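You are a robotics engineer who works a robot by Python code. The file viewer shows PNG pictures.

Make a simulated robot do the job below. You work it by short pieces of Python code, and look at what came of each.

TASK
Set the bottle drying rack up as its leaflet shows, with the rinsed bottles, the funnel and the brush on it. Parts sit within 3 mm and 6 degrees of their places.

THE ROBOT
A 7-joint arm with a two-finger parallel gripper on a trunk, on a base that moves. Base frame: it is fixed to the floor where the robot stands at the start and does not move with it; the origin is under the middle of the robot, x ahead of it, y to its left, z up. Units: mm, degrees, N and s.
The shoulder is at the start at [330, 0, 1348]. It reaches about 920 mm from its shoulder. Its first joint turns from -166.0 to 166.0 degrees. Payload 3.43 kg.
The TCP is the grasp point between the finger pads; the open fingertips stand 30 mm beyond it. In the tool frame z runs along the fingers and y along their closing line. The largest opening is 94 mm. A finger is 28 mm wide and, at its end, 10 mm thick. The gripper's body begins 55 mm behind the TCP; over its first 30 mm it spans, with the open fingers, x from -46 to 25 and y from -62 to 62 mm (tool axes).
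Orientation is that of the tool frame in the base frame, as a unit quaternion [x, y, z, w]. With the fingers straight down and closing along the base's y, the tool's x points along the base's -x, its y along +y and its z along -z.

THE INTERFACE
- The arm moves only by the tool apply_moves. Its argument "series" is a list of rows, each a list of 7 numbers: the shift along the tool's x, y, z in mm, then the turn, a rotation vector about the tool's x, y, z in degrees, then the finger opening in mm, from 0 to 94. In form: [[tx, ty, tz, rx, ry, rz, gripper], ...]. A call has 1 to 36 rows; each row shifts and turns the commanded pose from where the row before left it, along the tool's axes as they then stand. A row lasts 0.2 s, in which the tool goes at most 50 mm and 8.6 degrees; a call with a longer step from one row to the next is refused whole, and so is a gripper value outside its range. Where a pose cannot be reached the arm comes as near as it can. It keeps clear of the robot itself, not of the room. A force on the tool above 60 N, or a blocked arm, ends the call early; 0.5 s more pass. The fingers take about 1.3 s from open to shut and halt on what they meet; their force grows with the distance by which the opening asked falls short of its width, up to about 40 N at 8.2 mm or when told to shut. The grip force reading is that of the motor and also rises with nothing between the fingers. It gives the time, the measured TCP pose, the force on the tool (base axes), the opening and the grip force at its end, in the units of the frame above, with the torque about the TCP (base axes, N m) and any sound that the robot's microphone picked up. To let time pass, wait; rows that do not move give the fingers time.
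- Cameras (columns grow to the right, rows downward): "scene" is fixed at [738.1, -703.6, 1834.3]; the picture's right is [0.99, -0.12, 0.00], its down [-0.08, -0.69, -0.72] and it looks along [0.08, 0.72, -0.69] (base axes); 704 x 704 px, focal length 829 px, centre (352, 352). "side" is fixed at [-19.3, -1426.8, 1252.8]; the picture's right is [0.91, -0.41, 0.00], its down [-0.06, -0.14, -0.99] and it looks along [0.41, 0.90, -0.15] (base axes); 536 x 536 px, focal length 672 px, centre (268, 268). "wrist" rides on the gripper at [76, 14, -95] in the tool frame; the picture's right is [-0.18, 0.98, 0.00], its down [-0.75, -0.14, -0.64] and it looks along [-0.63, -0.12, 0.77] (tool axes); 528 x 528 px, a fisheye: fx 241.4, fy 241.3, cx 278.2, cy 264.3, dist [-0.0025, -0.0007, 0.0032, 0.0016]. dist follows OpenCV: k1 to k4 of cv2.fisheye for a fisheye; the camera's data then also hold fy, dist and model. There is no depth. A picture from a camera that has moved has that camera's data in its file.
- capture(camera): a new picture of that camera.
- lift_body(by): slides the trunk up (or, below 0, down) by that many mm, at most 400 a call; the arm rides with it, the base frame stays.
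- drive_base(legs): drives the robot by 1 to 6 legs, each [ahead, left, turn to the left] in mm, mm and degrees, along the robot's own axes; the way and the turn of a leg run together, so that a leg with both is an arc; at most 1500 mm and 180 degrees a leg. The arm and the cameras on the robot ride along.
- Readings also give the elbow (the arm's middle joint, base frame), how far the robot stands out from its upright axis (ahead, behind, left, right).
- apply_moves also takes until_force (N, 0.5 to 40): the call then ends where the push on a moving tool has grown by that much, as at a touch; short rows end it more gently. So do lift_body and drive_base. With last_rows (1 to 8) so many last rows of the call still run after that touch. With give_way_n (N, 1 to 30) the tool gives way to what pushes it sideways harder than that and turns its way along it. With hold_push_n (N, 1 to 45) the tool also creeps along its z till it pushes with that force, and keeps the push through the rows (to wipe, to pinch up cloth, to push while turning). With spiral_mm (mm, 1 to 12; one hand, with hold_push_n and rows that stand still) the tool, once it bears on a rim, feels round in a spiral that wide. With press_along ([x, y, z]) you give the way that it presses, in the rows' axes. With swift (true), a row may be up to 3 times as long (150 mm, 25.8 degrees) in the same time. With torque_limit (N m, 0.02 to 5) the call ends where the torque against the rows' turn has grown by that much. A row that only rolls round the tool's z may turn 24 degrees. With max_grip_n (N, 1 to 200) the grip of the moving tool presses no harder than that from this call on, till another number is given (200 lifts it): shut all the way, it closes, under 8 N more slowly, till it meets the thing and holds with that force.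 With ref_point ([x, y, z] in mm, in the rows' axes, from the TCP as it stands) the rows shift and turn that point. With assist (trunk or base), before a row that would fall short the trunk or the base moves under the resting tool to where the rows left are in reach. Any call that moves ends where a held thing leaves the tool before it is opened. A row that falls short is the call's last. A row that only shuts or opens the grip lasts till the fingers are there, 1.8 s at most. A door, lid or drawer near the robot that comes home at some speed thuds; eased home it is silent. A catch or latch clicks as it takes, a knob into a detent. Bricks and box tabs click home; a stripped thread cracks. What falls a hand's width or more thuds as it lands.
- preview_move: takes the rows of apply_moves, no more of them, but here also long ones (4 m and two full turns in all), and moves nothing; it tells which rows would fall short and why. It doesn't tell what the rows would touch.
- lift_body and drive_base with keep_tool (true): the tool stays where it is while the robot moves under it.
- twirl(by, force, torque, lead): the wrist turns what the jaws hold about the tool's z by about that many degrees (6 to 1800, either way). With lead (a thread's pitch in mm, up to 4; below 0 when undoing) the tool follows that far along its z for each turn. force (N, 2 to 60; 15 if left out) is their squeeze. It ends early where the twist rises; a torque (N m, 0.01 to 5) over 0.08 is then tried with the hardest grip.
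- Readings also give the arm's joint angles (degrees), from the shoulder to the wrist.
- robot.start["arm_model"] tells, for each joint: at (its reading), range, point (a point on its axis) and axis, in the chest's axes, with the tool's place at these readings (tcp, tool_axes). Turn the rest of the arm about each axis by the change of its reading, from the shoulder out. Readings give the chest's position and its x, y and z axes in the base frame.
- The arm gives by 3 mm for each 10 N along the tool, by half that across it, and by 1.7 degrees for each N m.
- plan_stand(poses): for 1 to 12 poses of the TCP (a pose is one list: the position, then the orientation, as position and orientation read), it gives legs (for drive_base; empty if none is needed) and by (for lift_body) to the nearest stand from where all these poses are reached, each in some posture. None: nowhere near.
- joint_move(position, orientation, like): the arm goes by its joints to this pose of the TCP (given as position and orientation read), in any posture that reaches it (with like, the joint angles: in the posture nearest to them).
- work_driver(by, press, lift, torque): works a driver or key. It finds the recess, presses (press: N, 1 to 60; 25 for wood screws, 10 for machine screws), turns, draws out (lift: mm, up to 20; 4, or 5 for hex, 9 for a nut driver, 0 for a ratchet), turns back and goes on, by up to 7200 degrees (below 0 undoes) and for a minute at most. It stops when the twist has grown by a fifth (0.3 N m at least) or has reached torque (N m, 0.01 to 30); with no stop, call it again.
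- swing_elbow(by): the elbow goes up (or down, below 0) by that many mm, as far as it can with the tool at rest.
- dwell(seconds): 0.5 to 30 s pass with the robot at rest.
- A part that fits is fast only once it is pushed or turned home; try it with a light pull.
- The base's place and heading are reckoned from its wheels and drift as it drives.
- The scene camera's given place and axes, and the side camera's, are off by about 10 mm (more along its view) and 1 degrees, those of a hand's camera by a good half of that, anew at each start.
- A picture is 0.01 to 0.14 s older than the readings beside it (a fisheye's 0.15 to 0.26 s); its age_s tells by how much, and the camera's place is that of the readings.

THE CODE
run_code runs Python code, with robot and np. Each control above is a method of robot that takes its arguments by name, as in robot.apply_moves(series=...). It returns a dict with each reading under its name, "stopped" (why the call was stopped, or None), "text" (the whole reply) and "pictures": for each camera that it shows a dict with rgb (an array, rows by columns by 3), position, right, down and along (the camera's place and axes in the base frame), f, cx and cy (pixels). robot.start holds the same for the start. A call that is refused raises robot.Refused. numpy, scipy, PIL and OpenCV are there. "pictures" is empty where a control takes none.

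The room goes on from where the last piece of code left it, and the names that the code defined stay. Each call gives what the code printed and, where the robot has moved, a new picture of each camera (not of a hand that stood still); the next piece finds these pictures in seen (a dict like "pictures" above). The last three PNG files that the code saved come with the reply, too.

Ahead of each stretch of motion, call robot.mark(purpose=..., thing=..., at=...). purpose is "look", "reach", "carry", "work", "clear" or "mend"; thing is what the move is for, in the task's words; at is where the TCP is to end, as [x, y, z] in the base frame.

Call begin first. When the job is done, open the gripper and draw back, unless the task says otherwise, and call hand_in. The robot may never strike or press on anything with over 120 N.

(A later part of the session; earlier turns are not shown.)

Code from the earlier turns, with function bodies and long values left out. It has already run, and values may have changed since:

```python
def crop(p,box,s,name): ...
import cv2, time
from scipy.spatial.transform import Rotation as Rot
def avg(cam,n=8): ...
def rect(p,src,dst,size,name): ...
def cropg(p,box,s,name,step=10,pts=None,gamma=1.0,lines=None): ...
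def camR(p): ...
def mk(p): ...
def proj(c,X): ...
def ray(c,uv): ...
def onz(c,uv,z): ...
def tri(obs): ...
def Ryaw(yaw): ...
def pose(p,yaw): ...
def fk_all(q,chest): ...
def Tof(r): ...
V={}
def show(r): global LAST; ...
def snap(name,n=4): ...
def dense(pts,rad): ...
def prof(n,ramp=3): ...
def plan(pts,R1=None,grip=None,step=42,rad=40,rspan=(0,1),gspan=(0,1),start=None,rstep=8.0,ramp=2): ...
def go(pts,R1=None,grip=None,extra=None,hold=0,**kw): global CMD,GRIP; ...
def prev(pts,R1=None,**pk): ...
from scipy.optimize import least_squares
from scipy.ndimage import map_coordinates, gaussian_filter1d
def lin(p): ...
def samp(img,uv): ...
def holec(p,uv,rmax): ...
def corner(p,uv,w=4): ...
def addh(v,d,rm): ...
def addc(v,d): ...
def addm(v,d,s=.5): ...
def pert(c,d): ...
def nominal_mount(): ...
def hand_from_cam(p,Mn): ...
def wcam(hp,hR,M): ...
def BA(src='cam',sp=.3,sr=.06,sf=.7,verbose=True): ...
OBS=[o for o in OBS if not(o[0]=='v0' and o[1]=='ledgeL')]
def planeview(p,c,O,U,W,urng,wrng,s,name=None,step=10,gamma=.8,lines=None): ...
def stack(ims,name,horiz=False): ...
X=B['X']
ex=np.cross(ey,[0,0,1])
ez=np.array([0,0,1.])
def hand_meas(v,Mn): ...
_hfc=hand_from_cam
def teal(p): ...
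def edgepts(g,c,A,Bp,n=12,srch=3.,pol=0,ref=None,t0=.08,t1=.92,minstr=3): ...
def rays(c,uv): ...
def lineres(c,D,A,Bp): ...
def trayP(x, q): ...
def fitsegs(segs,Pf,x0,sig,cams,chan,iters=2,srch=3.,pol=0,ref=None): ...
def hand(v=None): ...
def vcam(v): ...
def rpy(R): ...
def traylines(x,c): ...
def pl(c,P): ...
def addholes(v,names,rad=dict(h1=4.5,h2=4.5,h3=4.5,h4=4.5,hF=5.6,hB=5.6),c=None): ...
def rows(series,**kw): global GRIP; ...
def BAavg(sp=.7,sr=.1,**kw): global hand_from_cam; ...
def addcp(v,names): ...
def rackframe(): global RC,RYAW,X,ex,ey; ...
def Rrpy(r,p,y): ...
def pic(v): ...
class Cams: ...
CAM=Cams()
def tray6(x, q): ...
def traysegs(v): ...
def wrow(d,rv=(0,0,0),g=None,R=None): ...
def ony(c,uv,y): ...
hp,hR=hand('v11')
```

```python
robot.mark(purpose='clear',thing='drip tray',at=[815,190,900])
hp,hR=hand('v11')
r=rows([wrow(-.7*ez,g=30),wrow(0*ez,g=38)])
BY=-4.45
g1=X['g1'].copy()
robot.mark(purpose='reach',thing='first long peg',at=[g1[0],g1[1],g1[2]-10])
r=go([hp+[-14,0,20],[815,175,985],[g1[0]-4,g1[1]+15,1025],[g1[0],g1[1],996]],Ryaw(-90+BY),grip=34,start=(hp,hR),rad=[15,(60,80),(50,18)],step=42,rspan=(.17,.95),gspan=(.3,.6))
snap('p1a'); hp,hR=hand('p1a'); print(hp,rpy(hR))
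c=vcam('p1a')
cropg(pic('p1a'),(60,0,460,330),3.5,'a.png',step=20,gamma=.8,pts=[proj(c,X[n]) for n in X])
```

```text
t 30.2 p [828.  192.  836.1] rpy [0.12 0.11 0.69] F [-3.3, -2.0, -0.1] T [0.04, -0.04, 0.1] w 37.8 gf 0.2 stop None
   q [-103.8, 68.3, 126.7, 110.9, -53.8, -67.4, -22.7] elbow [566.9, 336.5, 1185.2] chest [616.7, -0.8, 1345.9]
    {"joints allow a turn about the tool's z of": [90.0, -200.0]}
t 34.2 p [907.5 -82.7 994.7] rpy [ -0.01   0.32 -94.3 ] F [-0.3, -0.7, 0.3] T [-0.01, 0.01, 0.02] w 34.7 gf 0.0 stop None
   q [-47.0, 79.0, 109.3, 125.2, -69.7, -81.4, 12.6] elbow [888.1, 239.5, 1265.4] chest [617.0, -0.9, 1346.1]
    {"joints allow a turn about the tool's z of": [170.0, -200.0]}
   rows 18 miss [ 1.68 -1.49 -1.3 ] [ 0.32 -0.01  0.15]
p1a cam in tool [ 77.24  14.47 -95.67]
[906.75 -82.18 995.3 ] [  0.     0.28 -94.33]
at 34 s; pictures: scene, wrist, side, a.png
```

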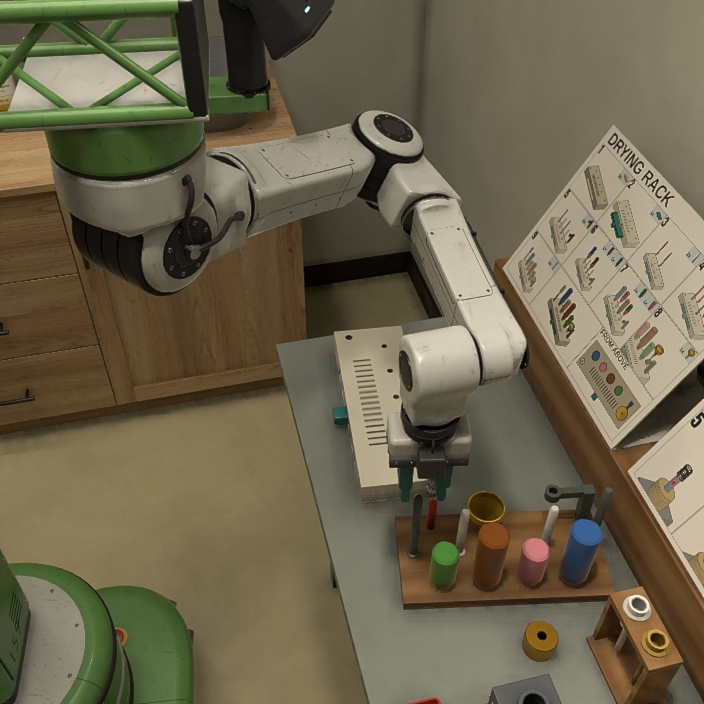

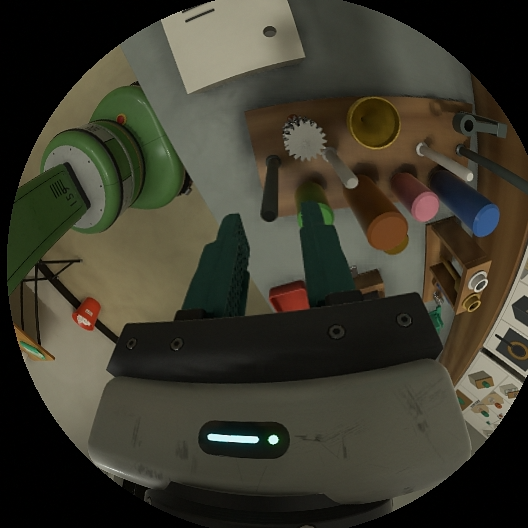

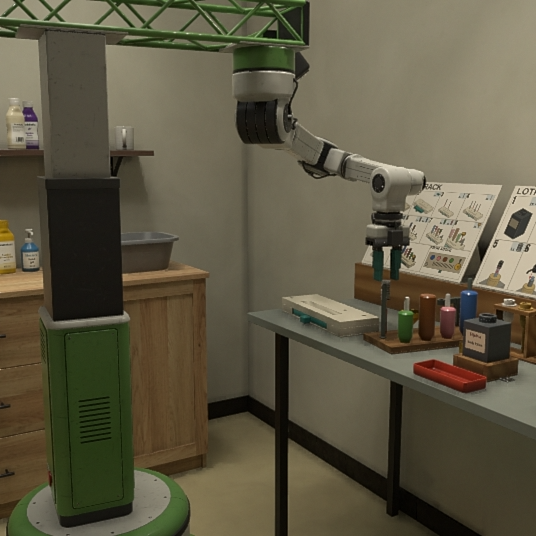

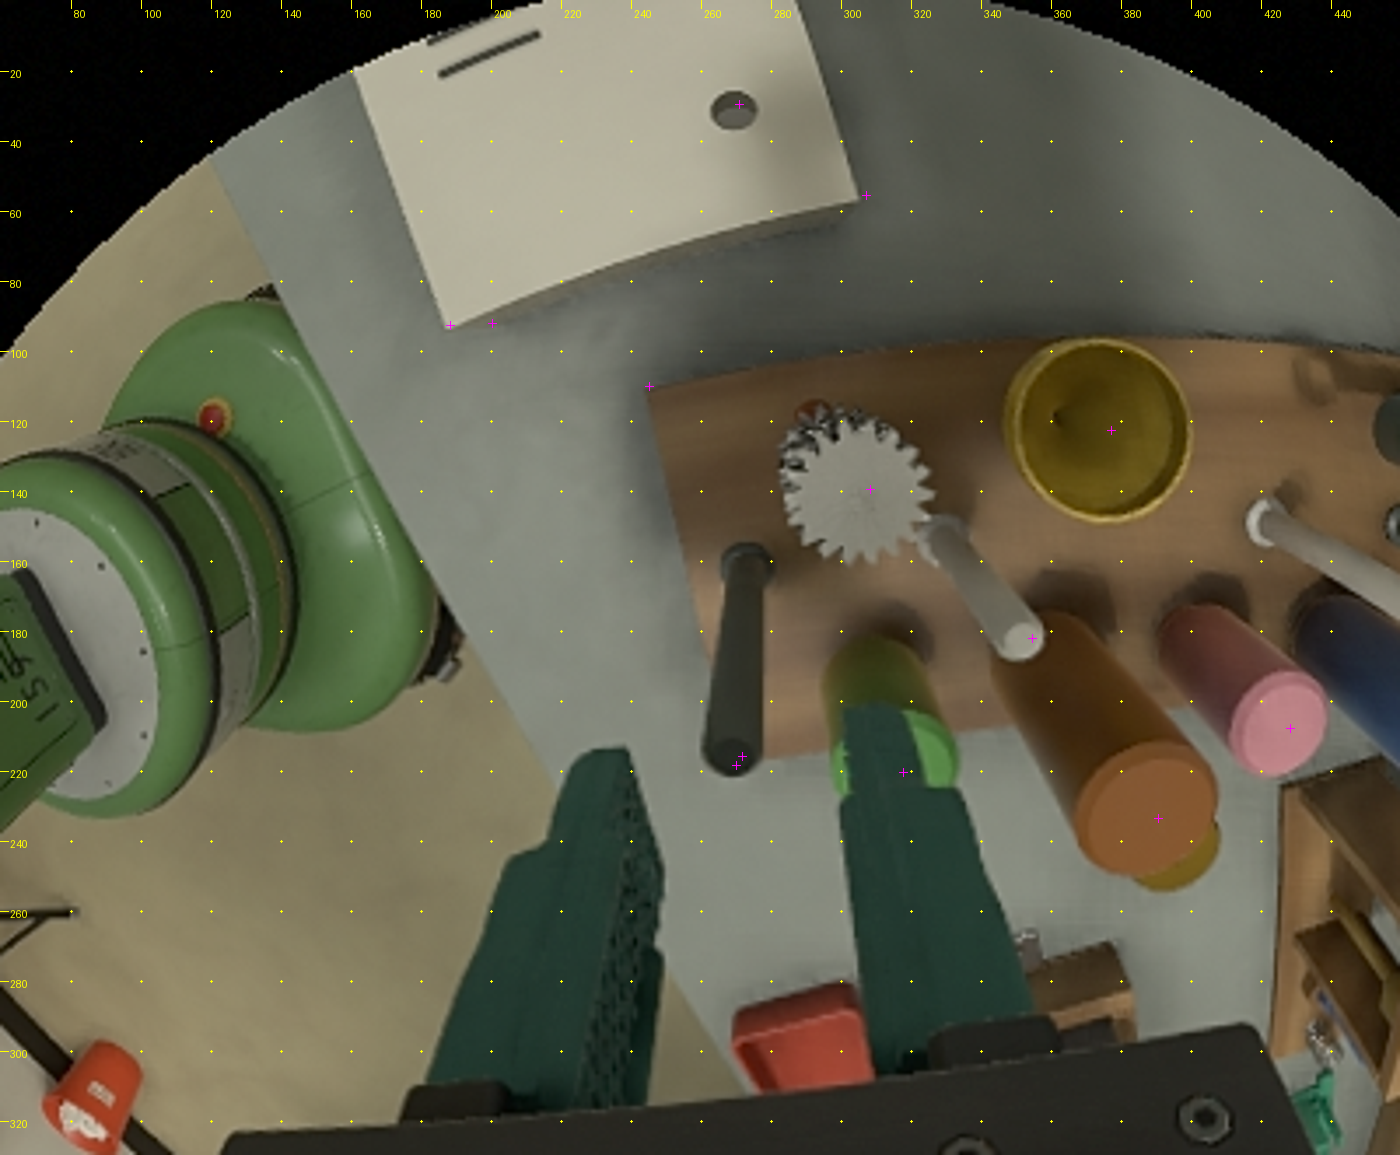

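```python
cropg(pic('p1a'),(235,90,405,260),8.5,'a.png',step=10,gamma=.7)
cropg(pic('p1a'),(380,90,528,260),8.5,'b.png',step=10,gamma=.7)
addholes('p1a',['hF'],rad=dict(hF=6.1)); addcp('p1a',['bFR','bBR'])
print([holec(pic('p1a:scene'),uv,4.5)[0] for uv in ((348.2,336.7),(383.7,345.5))])
```

```text
p1a hF off [-1.95 -1.42] r 6.13 n 40 rms 0.12
p1a bFR corner off [-0.63  1.6 ]
p1a bBR corner off [-2.04  1.33]
[array([348.41, 336.99]), array([383.79, 345.7 ])]
at 34 s; pictures: a.png, b.png
```

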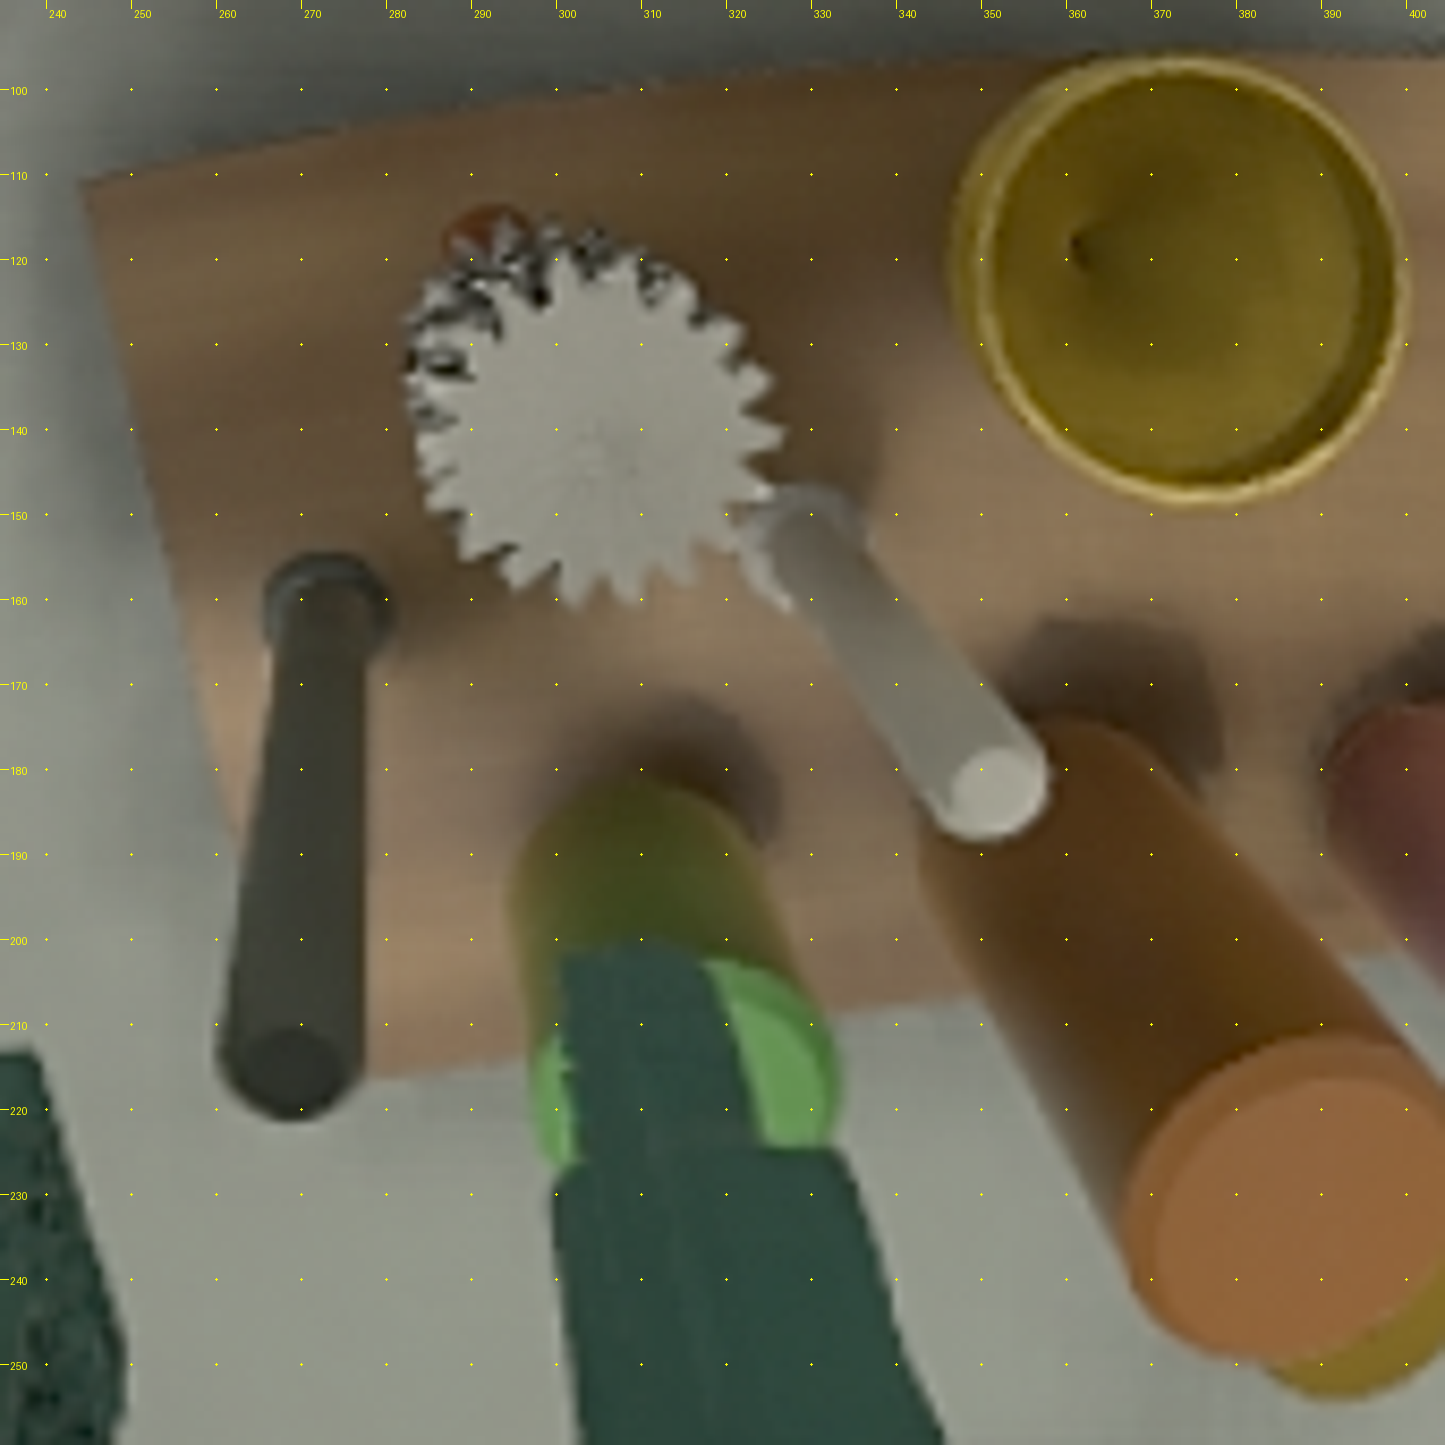

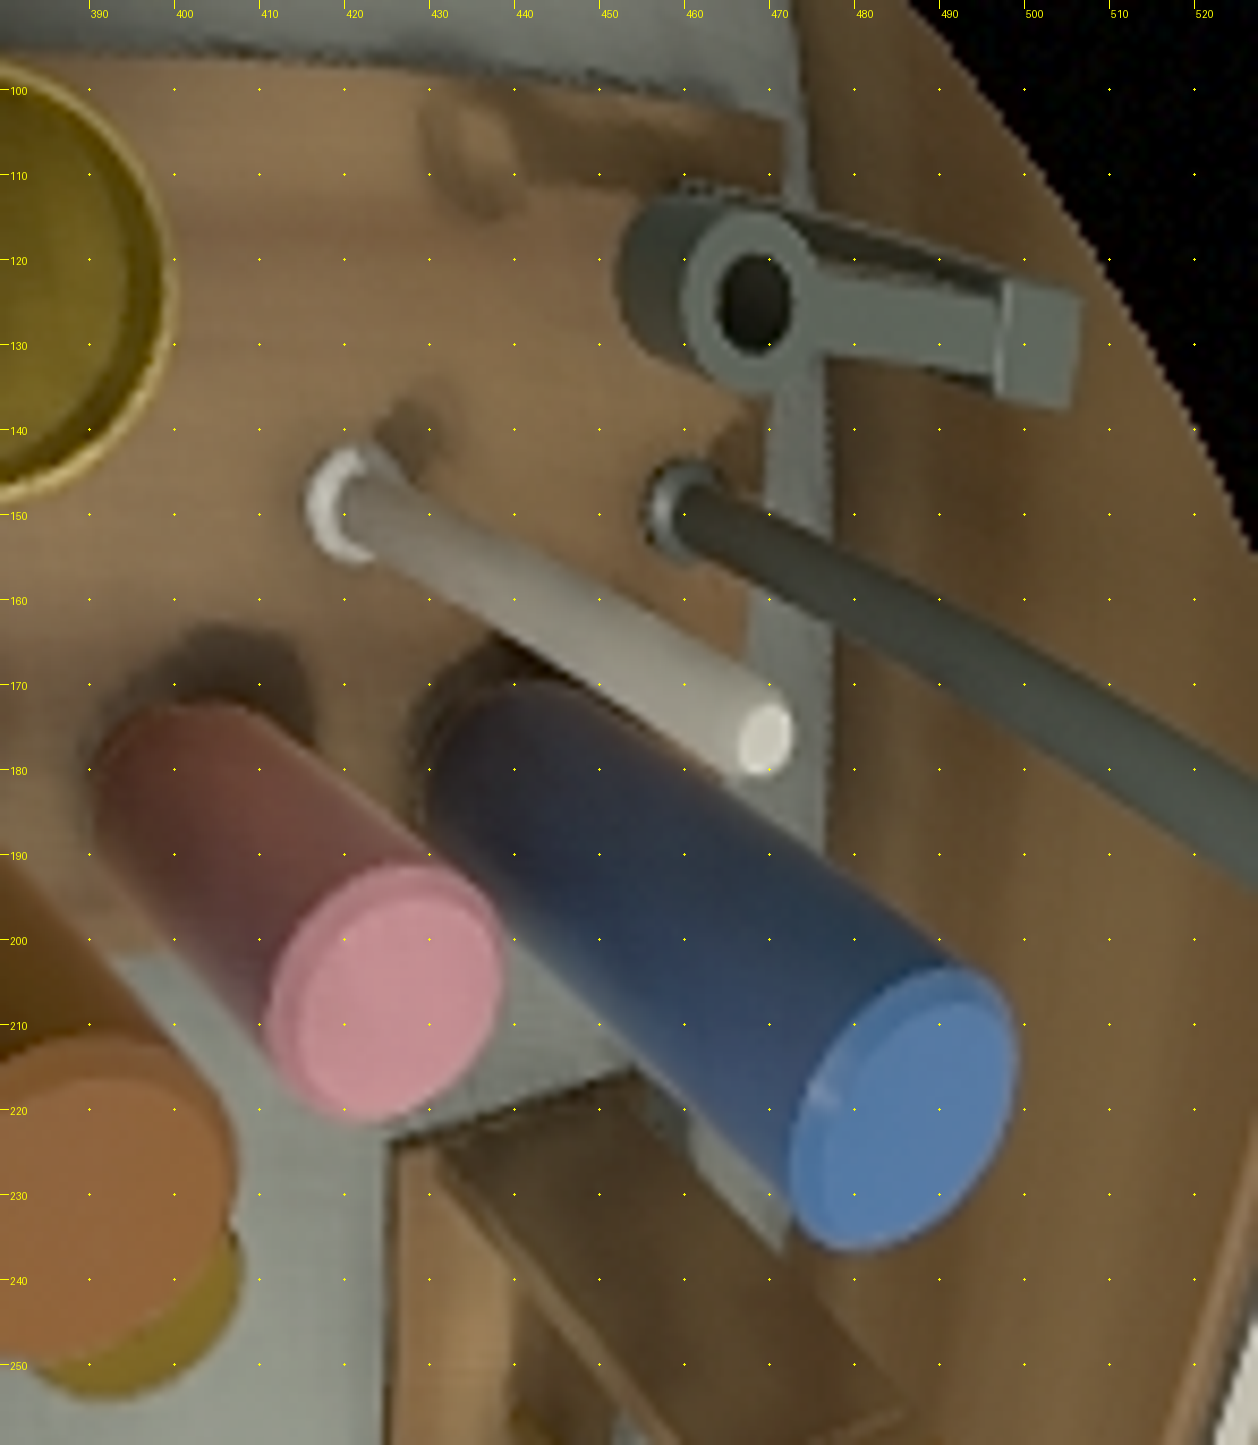

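```python
addm('p1a',dict(boardFL=(243.7,111.2),g1=(268.6,215.6),w1=(351.8,182.8),w2=(469.6,176.5),brown=(388.5,232.6),pink=(426.4,208),blue=(486.8,221.6),ring=(468.3,125.3),funnel=(374.8,122.7),brush=(305,140.3)))
addm('v3',dict(blue=(90.6,341.5),pink=(77.7,295.7),brown=(37,282.5),w1=(44.5,252.5),w2=(101,324)),.7)
B=BAavg(verbose=False); rackframe()
for n in ('g1','w1','w2','g2','green','brown','pink','blue','ring','funnel','brush','boardFL','boardFR','h1','h2','h3','h4','hF','hB'): print(n,X[n])
v='p1a'; print(v,hand(v)[0],rpy(hand(v)[1]),'tcp-',V[v]['p']-hand(v)[0],'cam-',_hfc(V[v]['wrist'],B['Mn'])[0]-hand(v)[0])
def search(g,u,nn,srch,minstr=2.5,pol=None):
    d=np.stack([nn[:,1],-nn[:,0]],1); s=np.arange(-srch-2,srch+2.01,.1)
    v=np.mean([samp(g,u[:,None]+k*d[:,None]+s[None,:,None]*nn[:,None]) for k in (-.7,0,.7)],0)
    gr=gaussian_filter1d(v,6,order=1,axis=1,mode='nearest')*10
    if pol is not None: gr=(gr.mean(2)*1.73 if gr.ndim>2 else gr)*np.asarray(pol).reshape(-1,1)
    else: gr=np.linalg.norm(gr,axis=2) if gr.ndim>2 else abs(gr)
    g2=gr.copy(); g2[:,:20]=0; g2[:,-20:]=0; i=g2.argmax(1); m=g2.max(1)
    w=np.clip(gr-.6*m[:,None],0,None)*(abs(np.arange(len(s))[None]-i[:,None])<12); so=(w*s).sum(1)/np.maximum(w.sum(1),1e-9)
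    ok=(m>minstr)&(i>21)&(i<len(s)-22)&(u[:,0]>3)&(u[:,0]<g.shape[1]-4)&(u[:,1]>3)&(u[:,1]<g.shape[0]-4)
    if g.shape[0]==528: ok&=np.hypot(u[:,0]-278.2,u[:,1]-264.3)<266
    return u+so[:,None]*nn,ok
def fitc(items,x0,sig,srch=(2.5,1.5,1.2),verbose=True,spx=.4):
    # items: (view, camfun(x), featfun(x,c)->(P,T)[, opts])
    x=np.array(x0,float); x0=x.copy(); sig=np.array(sig,float)
    for sr in srch:
        Ms=[]
        for it in items:
            v,cf,ff=it[:3]; o=it[3] if len(it)>3 else {}
            c=cf(x); P,T=ff(x,c); u=proj(c,P); d=proj(c,P+T*.01)-u; d/=np.linalg.norm(d,axis=1)[:,None]; nn=np.stack([-d[:,1],d[:,0]],1)
            e,ok=search(o.get('chan',lin)(pic(v)),u,nn,sr,o.get('minstr',2.5),o.get('pol'))
            if 'mask' in o: ok&=o['mask'](u)
            Ms.append((e,nn,ok))
        def f(x):
            out=[]
            for it,(e,nn,ok) in zip(items,Ms):
                c=it[1](x); out.append((((proj(c,it[2](x,c)[0])-e)*nn).sum(1))[ok])
            return out
        def rob(r): return np.sign(r)*np.sqrt(2*np.log1p(r*r/2))
        s=least_squares(lambda x:np.r_[rob(np.concatenate(f(x))/spx),(x-x0)/sig],x); x=s.x
    if verbose: print('  ',' '.join('%s:%d/%.2f/%.2f'%(it[0],len(r),r.mean(),r.std()) for it,r in zip(items,f(x)) if len(r)))
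    E={}
    for it,(e,nn,ok) in zip(items,Ms): E.setdefault(it[0],[]).extend(e[ok])
    return x,np.sqrt(np.diag(np.linalg.inv(s.jac.T@s.jac))),E
def sil(c,A,ax,r,h0,h1,n=14,sides=(1,-1)):
    h=np.linspace(h0,h1,n); C=A+h[:,None]*ax; w=c['t']-A; w=w-ax*(w@ax); D=np.linalg.norm(w); w/=D; m=np.cross(ax,w); k=min(r/D,.99)
    P=np.vstack([C+r*(k*w+s*np.sqrt(1-k*k)*m) for s in sides]); return P,np.vstack([np.tile(ax*s,(n,1)) for s in sides])
def arc(c,A,ax,r,a0,a1,n=14):
    # angle 0 faces the camera
    w=c['t']-A; w=w-ax*(w@ax); w/=np.linalg.norm(w); m=np.cross(ax,w); a=np.radians(np.linspace(a0,a1,n))[:,None]
    return A+r*(np.cos(a)*w+np.sin(a)*m),-np.sin(a)*w+np.cos(a)*m
def axv(a,b):
    v=np.array([np.tan(np.radians(a)),np.tan(np.radians(b)),1]); return v/np.linalg.norm(v)
ZB=X['boardFL'][2]
PEG={}
def fc(v): 
    c=CAM[v]; return lambda x:c
def Ssil(h0,h1,sides=(1,-1),k=5,n=14): return lambda x,c:sil(c,x[:3],axv(x[3],x[4]),x[k],h0,h1,n,sides)
def Sarc(h,a0,a1,k=6,n=14): return lambda x,c:arc(c,x[:3]+h*axv(x[3],x[4]),axv(x[3],x[4]),x[k],a0,a1,n)
spec={'g1':[('scene',Ssil(15,130)),('v1',Ssil(15,130)),('v2',Ssil(50,130)),('p1a',Ssil(30,130)),('v3',Ssil(15,70)),('side',Ssil(10,130,(1,))),('scene',Sarc(.5,-80,80)),('v1',Sarc(.5,-80,80)),('v2',Sarc(.5,-80,80)),('p1a',Sarc(.5,-80,80)),('v3',Sarc(.5,-80,80))],
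'w1':[('scene',Ssil(25,95)),('v1',Ssil(40,95)),('v2',Ssil(30,95)),('p1a',Ssil(30,95)),('v3',Ssil(15,95)),('v2',Sarc(.5,-80,80)),('p1a',Sarc(.5,-80,-20)),('v3',Sarc(.5,-80,80))],
'w2':[('scene',Ssil(35,95)),('v2',Ssil(20,95)),('p1a',Ssil(20,95)),('v3',Ssil(15,95)),('v4',Ssil(15,95)),('v2',Sarc(.5,-80,80)),('p1a',Sarc(.5,-80,80)),('v3',Sarc(.5,-80,80)),('v4',Sarc(.5,-80,80))],
'g2':[('scene',Ssil(70,130)),('v2',Ssil(45,85)),('p1a',Ssil(20,125)),('v4',Ssil(15,45)),('v4',Ssil(90,130)),('p1a',Sarc(.5,-80,80)),('v4',Sarc(.5,-50,50))]}
for n,sp in spec.items():
    x,sd,E=fitc([(v,fc(v),f) for v,f in sp],[X[n][0],X[n][1],ZB,0,0,5.5,8.5],[3,3,1,2,2,1,1]); PEG[n]=x; print(n,x,sd,'top',x[:3]+axv(x[3],x[4])*(X[n][2]-x[2]))
```

```text
cam cost 46.569874435944584 n 386 162 mount [-2.69  0.82 -0.13 -0.03  0.03 -0.34] sd [0.38 0.25 0.53 0.06 0.1  0.09] [ 73.42  16.46 -94.81]
rack [902.74 195.39 840.36] 0.7566941614244699 {'hB': (-35.9, 152.2), 'h1': (22.0, 122.2), 'h2': (21.9, 62.0), 'h3': (21.8, 1.9), 'h4': (21.9, -58.2), 'hF': (34.9, -135.3), 'bFL': (-59.9, 170.4), 'bBL': (59.8, 170.3), 'bFR': (-59.9, -170.5), 'bBR': (60.0, -170.2)}
g1 [905.22 -80.75 951.63]
w1 [969.93 -85.43 914.84]
w2 [1089.05  -94.37  914.7 ]
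g2 [1152.61 -100.1   951.62]
green [ 936.24 -128.3   888.94]
brown [ 996.15 -132.59  925.64]
pink [1055.91 -136.95  888.89]
blue [1115.29 -141.23  925.69]
ring [1103.65  -50.59  891.68]
funnel [1012.03  -48.78  865.61]
brush [938.23 -38.07 950.93]
boardFL [890.02 -14.72 815.  ]
boardFR [ 879.38 -153.96  814.88]
h1 [923.1  317.84 840.36]
h2 [923.82 257.68 840.35]
h3 [924.54 197.57 840.35]
h4 [925.38 137.49 840.36]
hF [939.38  60.58 840.35]
hB [864.84 347.07 840.36]
p1a [908.05 -81.76 996.08] [ -0.02   0.37 -94.35] tcp- [-0.55 -0.94 -1.38] cam- [-1.69  0.17 -0.28]
   scene:27/0.04/0.17 v1:26/-0.00/0.37 v2:23/-0.09/0.14 p1a:28/0.06/0.32 v3:28/0.00/0.14 side:6/-0.39/0.33 scene:9/0.05/0.14 v1:13/-0.06/0.08 v2:14/-0.02/0.07 p1a:14/-0.06/0.28 v3:13/0.12/0.22
g1 [905.17 -80.87 816.51  -0.03   0.03   5.81   8.98] [0.08 0.1  0.28 0.07 0.08 0.04 0.1 ] top [905.11 -80.8  951.63]
   scene:27/-0.03/0.20 v1:28/0.04/0.14 v2:28/0.07/0.19 p1a:27/0.14/0.40 v3:22/-0.10/0.22 v2:14/0.04/0.24 p1a:14/-0.03/0.14 v3:3/-0.26/0.06
w1 [969.99 -85.4  814.29  -0.11  -0.14   6.01   8.13] [0.14 0.14 0.49 0.12 0.13 0.04 0.15] top [969.79 -85.65 914.84]
   scene:23/-0.10/0.22 v2:26/0.33/0.25 p1a:22/0.11/0.24 v3:27/-0.03/0.21 v4:25/-0.14/0.13 v2:14/-0.07/0.06 p1a:14/-0.17/0.20 v3:14/0.34/0.10 v4:14/0.02/0.13
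w2 [1089.24  -94.37  819.49    0.13   -0.12    5.95    8.8 ] [0.17 0.16 0.2  0.16 0.15 0.05 0.17] top [1089.46  -94.56  914.7 ]
   scene:27/-0.04/0.14 v2:26/-0.12/0.25 p1a:24/-0.03/0.15 v4:28/0.16/0.15 v4:22/0.03/0.16 p1a:5/-0.06/0.04 v4:14/0.09/0.31
g2 [1154.12  -98.95  815.7     0.12   -0.13    5.88    8.7 ] [0.24 0.24 0.24 0.14 0.16 0.05 0.38] top [1154.4   -99.26  951.62]
at 34 s; pictures: none, as the robot has not moved
```

```python
YP=-90+BY
tg=np.r_[PEG['g1'][:2],941]
r=go([tg+[0,0,30],tg],Ryaw(YP),grip=26,start=hand('p1a'),step=20,rad=10)
def locate(v,extra=(),pegs=(),rack=True,holes=None,board=True,verbose=True,x0=None,sig=None,mask=None,srch=(4,2.5,1.5,1.2)):
    hp,hRm=hand_meas(v,B['Mn'])
    H=lambda x:(hp+x[:3],Rot.from_rotvec(np.radians(x[3:6])).as_matrix()@hRm)
    cf=lambda x:wcam(*H(x),B['M']); items=[]; o=dict(mask=mask or gmask(V[v]['w']),minstr=5)
    def line(A,Bp,n=16):
        P=np.linspace(A,Bp,n+2)[1:-1]; T=np.tile((Bp-A)/np.linalg.norm(Bp-A),(n,1)); return lambda x,c:(P,T)
    if rack:
        for n in (holes if holes is not None else HOLES):
            items.append((v,cf,(lambda C,r:lambda x,c:arc(c,C,ez,r,0,345,24))(X[n].copy(),HR[n]),dict(o,pol=1,minstr=12)))
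        for a,b,n in (('bFR','bBR',12),('bBR','bBL',30),('bBL','bFL',12),('bFL','bFR',30)): items.append((v,cf,line(X[a],X[b],n),dict(o,pol=-1,minstr=8)))
    for n in pegs:
        q=PEG[n]; L=(135 if n[0]=='g' else 98)
        items.append((v,cf,(lambda q,L:lambda x,c:sil(c,q[:3],axv(q[3],q[4]),q[5],15,L-6))(q,L),o))
    for f in extra: items.append((v,cf,f,o))
    x,sd,E=fitc(items,np.zeros(6),[.8,.8,.8,.1,.1,.1],srch=srch,verbose=verbose)
    B['hands'][v]=H(x); B['cams'][v]=cf(x); print(v,'hand',H(x)[0],rpy(Rot.from_matrix(H(x)[1])),'corr',x,'sd',sd[:3]); return E[v]
from matplotlib.path import Path as MPath
```

```text
t 35.3 p [905.5 -81.2 938. ] rpy [  0.07   0.25 -94.46] F [-0.2, 0.2, -0.8] T [0.01, 0.01, -0.01] w 25.8 gf 0.0 stop None
   q [-47.4, 74.3, 115.6, 120.9, -62.6, -77.7, 14.2] elbow [879.5, 234.7, 1233.4] chest [616.9, -0.8, 1346.2]
    {"joints allow a turn about the tool's z of": [180.0, -220.0]}
   rows 4 miss [ 0.33 -0.33 -3.  ] [ 0.24 -0.09 -0.01]
Traceback (most recent call last):
  File "code37", line 21, in <module>
    from matplotlib.path import Path as MPath
ModuleNotFoundError: No module named 'matplotlib'
at 35 s; pictures: scene, wrist, side
```

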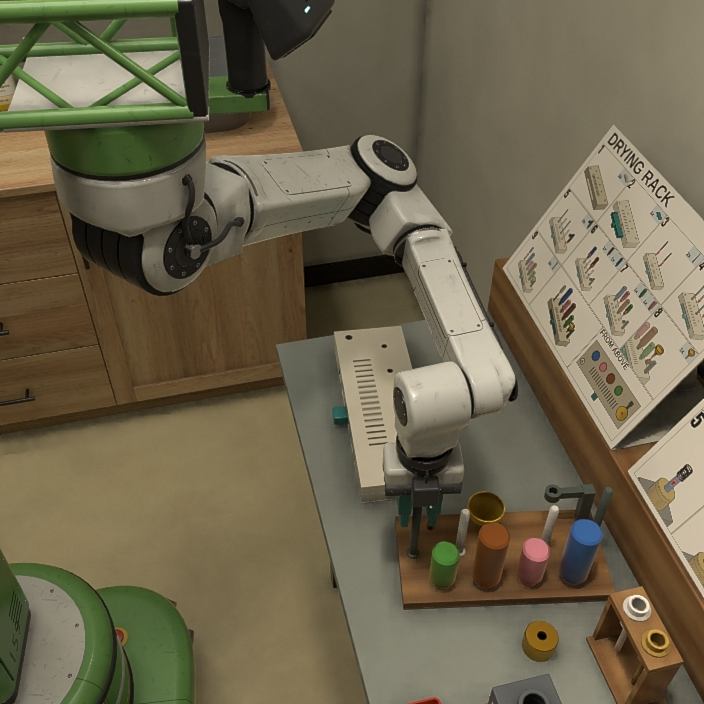

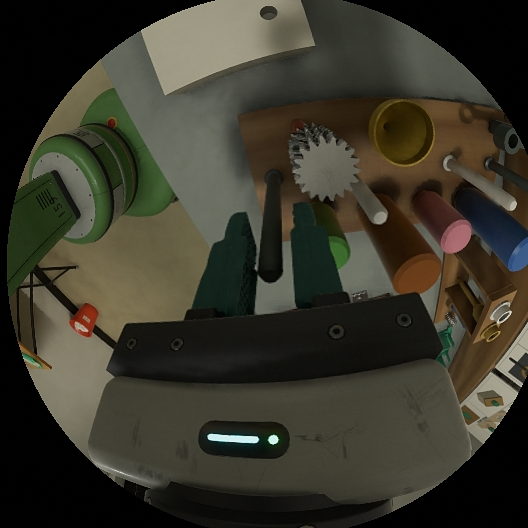

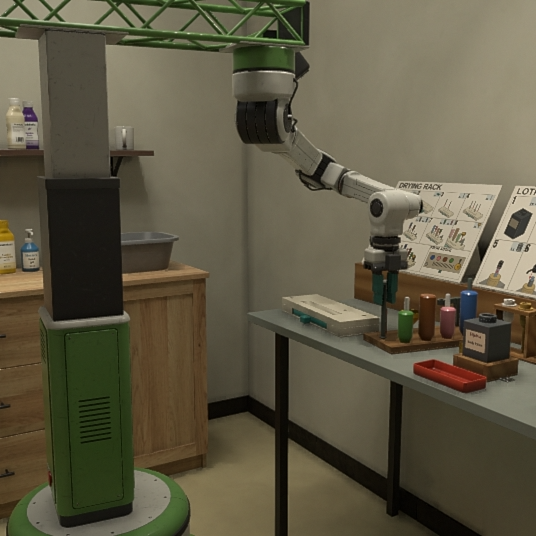

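```python
HR=dict(h1=5.15,h2=5.15,h3=5.15,h4=5.15,hF=6.1,hB=6.35); HOLES=['h1','h2','h3','h4','hF','hB']
def gmaskimg(w,occ=(),c=None,held=()):
    m=np.zeros((528,528),np.uint8)
    cv2.fillPoly(m,[np.int32([(122,320),(300,303),(420,289),(447,347),(442,360),(472,450),(400,527),(100,527),(84,450),(104,370)])],1)
    def hull(uv): cv2.fillConvexPoly(m,cv2.convexHull(np.int32(np.round(uv))),1)
    for s in (1,-1):
        for (t,z0,z1,hw) in ((10,0,30,14),(17,-45,3,15),(21,-56,-42,17)):
            hull(proj(B['M'],np.array([(a,s*(w/2+b),z) for a in (-hw,hw) for b in (0,t) for z in np.linspace(z0,z1,4)])))
    an=np.linspace(0,2*np.pi,24)
    def cyl(cam,x,y,z0,z1,r):
        zs=np.linspace(z0,z1,5)
        for a,b in zip(zs[:-1],zs[1:]): hull(proj(cam,np.array([(x+r*np.cos(t),y+r*np.sin(t),z) for t in an for z in (a,b)])))
    for o in held: cyl(B['M'],*o)
    for o in occ: cyl(c,*o)
    return cv2.dilate(m,np.ones((7,7),np.uint8))
def gmask(w,occ=(),c=None,held=()):
    m=gmaskimg(w,occ,c,held)
    return lambda u:m[np.clip(u[:,1].round().astype(int),0,527),np.clip(u[:,0].round().astype(int),0,527)]==0
def line(A,Bp,n=16):
    P=np.linspace(A,Bp,n+2)[1:-1]; T=np.tile((Bp-A)/np.linalg.norm(Bp-A),(n,1)); return lambda x,c:(P,T)
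bx=np.array([np.cos(np.radians(BY)),np.sin(np.radians(BY)),0]); by=np.cross(ez,bx)
snap('p1b')
E=locate('p1b',pegs=['g1','w2'],extra=[line(X['boardFL'],X['boardFR'])])
hp,hR=hand('p1b'); print('peg in tool',hR.inv().apply(np.r_[PEG['g1'][:2],hp[2]-10]-hp))
cropg(pic('p1b'),(130,0,528,300),3.6,'a.png',step=0,gamma=.7,pts=E)
```

```text
p1b cam in tool [ 78.58  13.48 -94.65]
   p1b:24/-0.11/0.16 p1b:12/0.01/0.13 p1b:3/-0.04/0.01 p1b:5/-0.07/0.03 p1b:23/-0.09/0.22 p1b:23/-0.01/0.18 p1b:13/-0.07/0.17
p1b hand [905.9  -81.29 938.82] [  0.23   0.31 -94.57] corr [ 1.35 -1.42  0.85  0.05 -0.11 -0.08] sd [0.08 0.13 0.32]
peg in tool [ 0.31 -0.8  10.  ]
at 35 s; pictures: a.png
```

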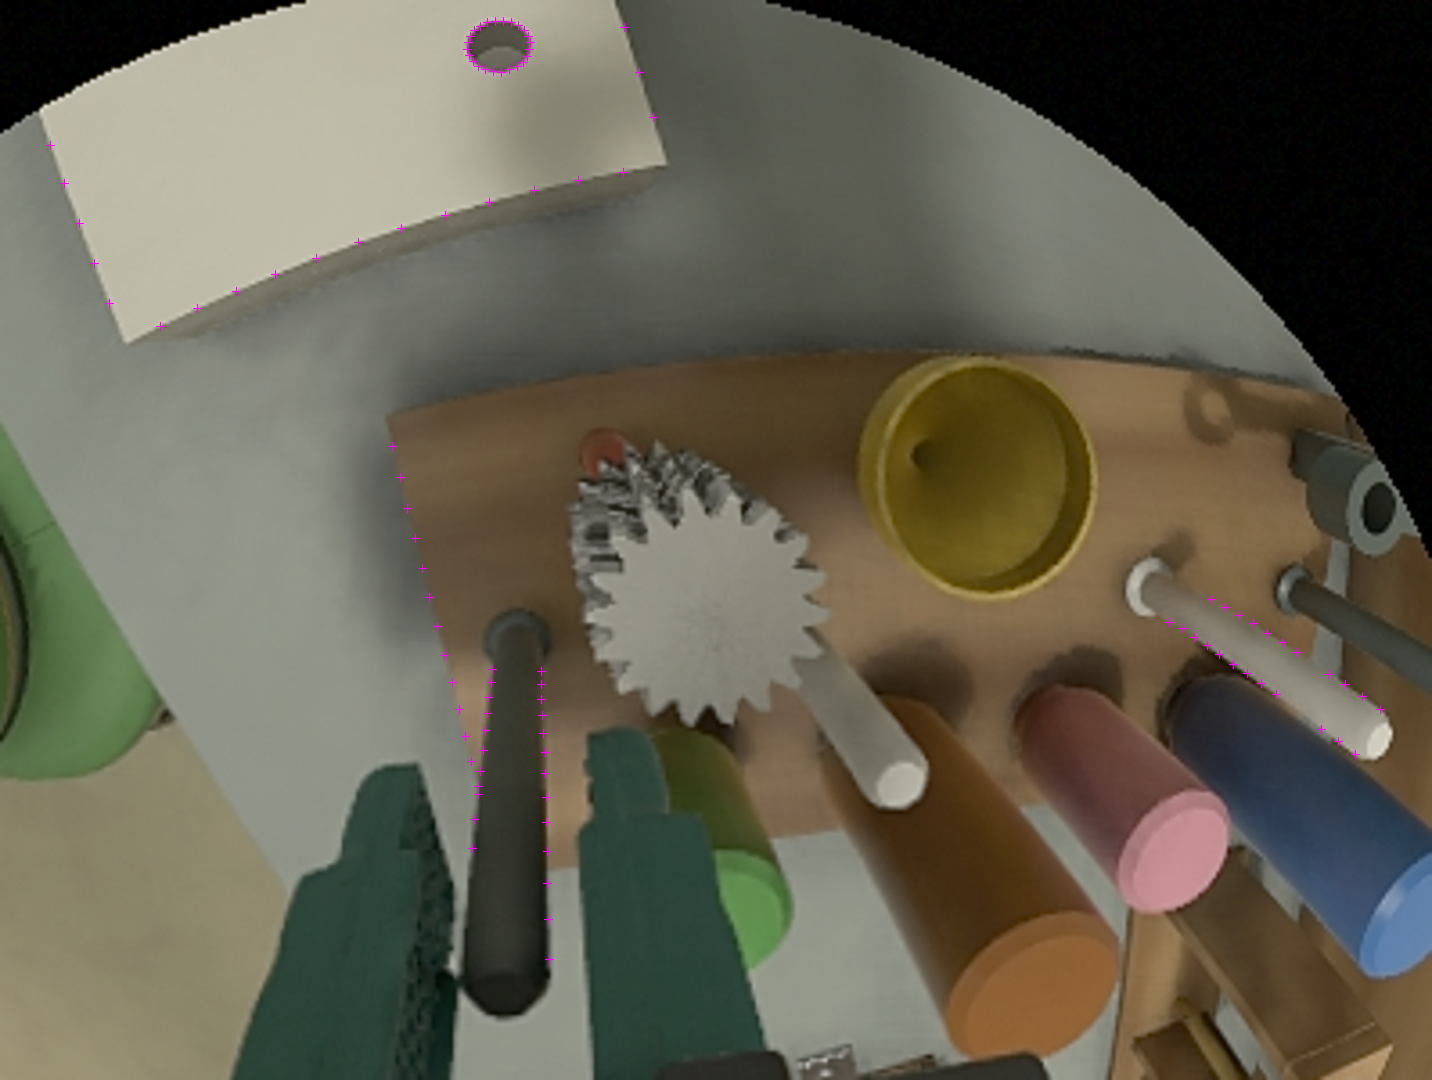

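```python
r=rows([[0,-.7,0,0,0,0,20],[0,0,0,0,0,0,0]])
snap('p1c')
A_=[];b_=[]
for k in V:
    A_.append(np.hstack([V[k]['R'].as_matrix(),np.eye(3)])); b_.append(mk(V[k]['wrist'])['t']-V[k]['p'])
A_.append(np.hstack([np.eye(3)*2,np.zeros((3,3))])); b_.append(2*np.array([76,14,-95.]))
s_=np.linalg.lstsq(np.vstack(A_),np.concatenate(b_),rcond=None)[0]; print(s_)
MN=(s_[:3],nominal_mount()[1]); DOFF=s_[3:]
def nominal_mount(): return MN
def _hfc(p,Mn):
    c=mk(p); R=c['R']@Mn[1].T; return c['t']-DOFF-R@Mn[0],R
hand_from_cam=_hfc
addholes('p1b',['hF'],rad=HR); addcp('p1b',['bFR','bBR','boardFL'])
B=BAavg(verbose=False); rackframe()
for n,sp in spec.items():
    x,sd,E=fitc([(v,fc(v),f) for v,f in sp],[X[n][0],X[n][1],X['boardFL'][2],0,0,5.9,8.8],[3,3,1,.1,.1,.1,1],verbose=False); PEG[n]=x; print(n,x,X[n])
for v in ('p1b','p1c'):
    E=locate(v,pegs=['w2']+(['g1'] if v=='p1b' else []),extra=[line(X['boardFL'],X['boardFR'])])
cropg(np.dstack([pic('p1c')['rgb'][...,0],pic('p1b')['rgb'][...,0],pic('p1b')['rgb'][...,0]]),(200,100,350,300),6,'a.png',step=0,gamma=.6)
```

```text
t 36.5 p [905.  -81.8 938.8] rpy [  0.08  -0.08 -94.46] F [-1.0, -0.2, 0.5] T [-0.03, 0.02, -0.03] w 10.6 gf 39.8 stop None
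   q [-47.5, 74.2, 115.6, 120.9, -62.7, -77.5, 14.3] elbow [882.6, 233.7, 1232.0] chest [617.0, -0.9, 1346.2]
    {"joints allow a turn about the tool's z of": [180.0, -220.0]}
p1c cam in tool [ 77.5   14.25 -93.68]
[ 76.09  14.04 -95.     0.08   1.68  -0.37]
p1b hF off [ 0.07 -0.15] r 6.21 n 40 rms 0.09
p1b bFR corner off [0.26 0.03]
p1b bBR corner off [ 0.17 -0.02]
p1b boardFL corner off [0.02 1.36]
cam cost 50.22425883376546 n 400 168 mount [-2.74  2.45  0.09 -0.03  0.08 -0.33] sd [0.37 0.24 0.49 0.06 0.1  0.09] [ 73.35  16.49 -94.91]
rack [902.67 195.35 840.38] 0.7486273508691413 {'hB': (-35.9, 152.2), 'h1': (22.0, 122.1), 'h2': (21.9, 62.0), 'h3': (21.8, 1.9), 'h4': (21.9, -58.2), 'hF': (34.8, -135.3), 'bFL': (-59.9, 170.4), 'bBL': (59.8, 170.2), 'bFR': (-59.9, -170.5), 'bBR': (60.0, -170.1)}
g1 [905.04 -80.95 816.49   0.01   0.01   5.82   9.  ] [905.18 -80.89 951.72]
w1 [969.81 -85.6  814.68  -0.04  -0.05   5.99   8.28] [969.86 -85.57 914.84]
w2 [1089.23  -94.56  819.39    0.02   -0.03    5.93    8.87] [1088.95  -94.5   914.68]
g2 [1154.16  -99.22  815.62    0.04   -0.04    5.88    8.91] [1152.44 -100.36  951.7 ]
   p1b:24/-0.11/0.16 p1b:12/-0.02/0.16 p1b:3/-0.04/0.01 p1b:5/-0.16/0.03 p1b:22/-0.02/0.19 p1b:23/-0.07/0.23 p1b:12/0.01/0.16
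p1b hand [905.87 -81.41 938.65] [  0.17   0.3  -94.56] corr [ 0.55 -0.65  0.65  0.05 -0.06 -0.07] sd [0.08 0.14 0.32]
   p1c:22/-0.11/0.10 p1c:12/0.05/0.14 p1c:3/0.10/0.14 p1c:5/-0.16/0.05 p1c:24/-0.06/0.21 p1c:11/-0.03/0.20
p1c hand [905.31 -81.56 937.24] [  0.12  -0.15 -94.55] corr [ 0.33  0.36 -1.11 -0.07 -0.04 -0.  ] sd [0.17 0.16 0.34]
at 37 s; pictures: scene, wrist, side, a.png
```

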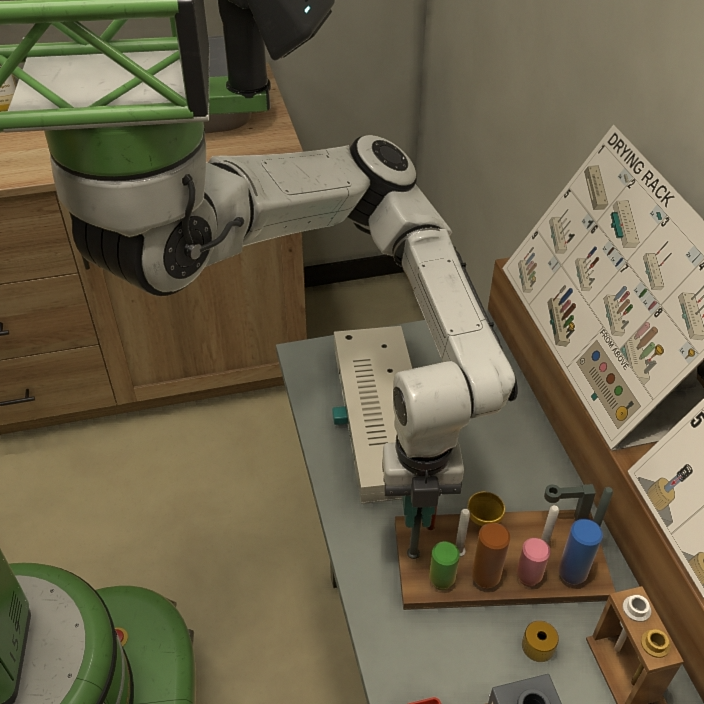

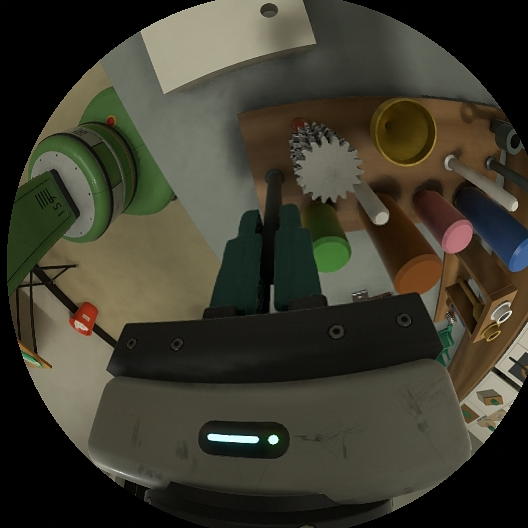

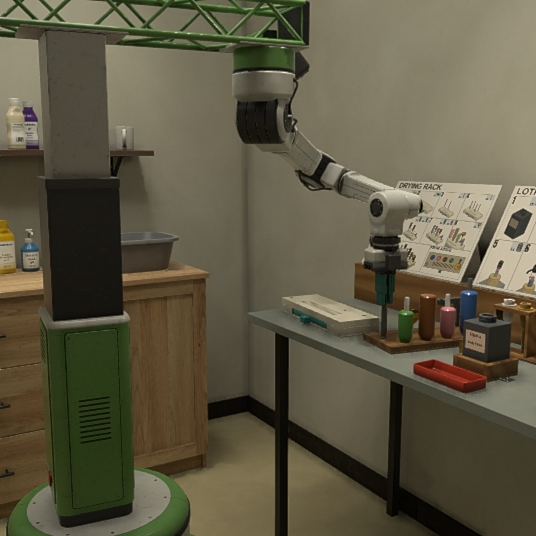

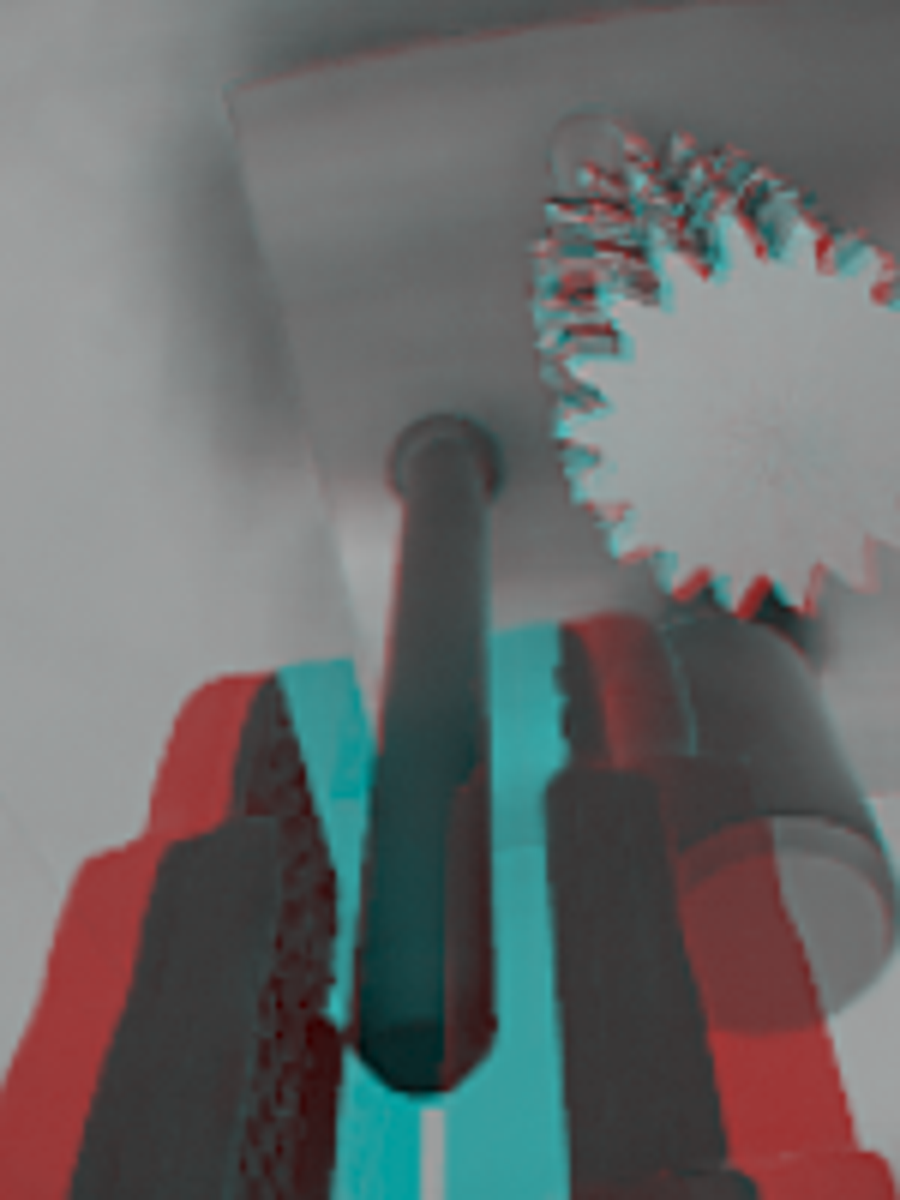

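```python
hp,hR=hand('p1c')
ZB=X['boardFL'][2]; print(ZB)
def inhand(v,P,ax=(0,0,1)):
    hp,hR=hand(v); return hR.inv().apply(np.array(P)-hp),hR.inv().apply(ax)
IH=inhand('p1c',np.r_[PEG['g1'][:2],ZB]); print(IH)
def target(IH,P,yaw):
    R=Ryaw(yaw); a=R.apply(IH[1]); R=Rot.from_rotvec(np.cross(a,ez))*R
    return np.array(P)-R.apply(IH[0]),R
tp,tR=target(IH,X['h1']+[0,0,30],YP); print(tp)
robot.mark(purpose='carry',thing='first long peg',at=(tp-[0,0,30]).tolist())
r=go([[hp[0],hp[1],1025],[tp[0],tp[1],1030],tp],tR,start=(hp,hR),rad=[(35,35),(70,28)],step=40,ramp=3)
snap('p1d')
E=locate('p1d',mask=gmask(10.6,held=[(0,0,0,140,9)]))
cropg(pic('p1d'),(150,100,400,300),6,'a.png',step=0,gamma=.8,pts=E)
u=proj(CAM['p1d:scene'],X['h1']+[0,0,20]).astype(int); cropg(pic('p1d:scene'),(u[0]-30,u[1]-50,u[0]+30,u[1]+25),13,'b.png')
u=proj(CAM['p1d:side'],X['h1']+[0,0,20]).astype(int); cropg(pic('p1d:side'),(u[0]-25,u[1]-45,u[0]+25,u[1]+15),16,'c.png')
```

```text
815.1458021208063
(array([  0.92,  -0.57, 122.09]), array([-0.,  0., -1.]))
[923.31 317.17 992.47]
t 40.3 p [921.3 316.  993.2] rpy [  0.08  -0.08 -94.46] F [1.2, 0.3, -0.5] T [-0.02, 0.02, -0.02] w 10.6 gf 39.4 stop None
   q [-97.6, 81.8, 105.6, 99.2, -79.1, -76.1, 90.4] elbow [605.5, 369.5, 1283.9] chest [616.9, -0.7, 1346.1]
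    {"joints allow a turn about the tool's z of": [80.0, -280.0]}
   rows 16 miss [-2.01 -1.17  0.73] [ 0.08  0.03 -0.01]
p1d cam in tool [ 78.39  14.08 -94.39]
   p1d:24/0.05/0.10 p1d:21/-0.01/0.11 p1d:12/0.09/0.09 p1d:10/0.00/0.04
p1d hand [921.43 317.18 992.9 ] [  0.09  -0.09 -94.49] corr [ 0.13  0.94 -0.24  0.03 -0.01  0.02] sd [0.27 0.26 0.35]
at 40 s; pictures: scene, wrist, side, a.png, b.png, c.png
```

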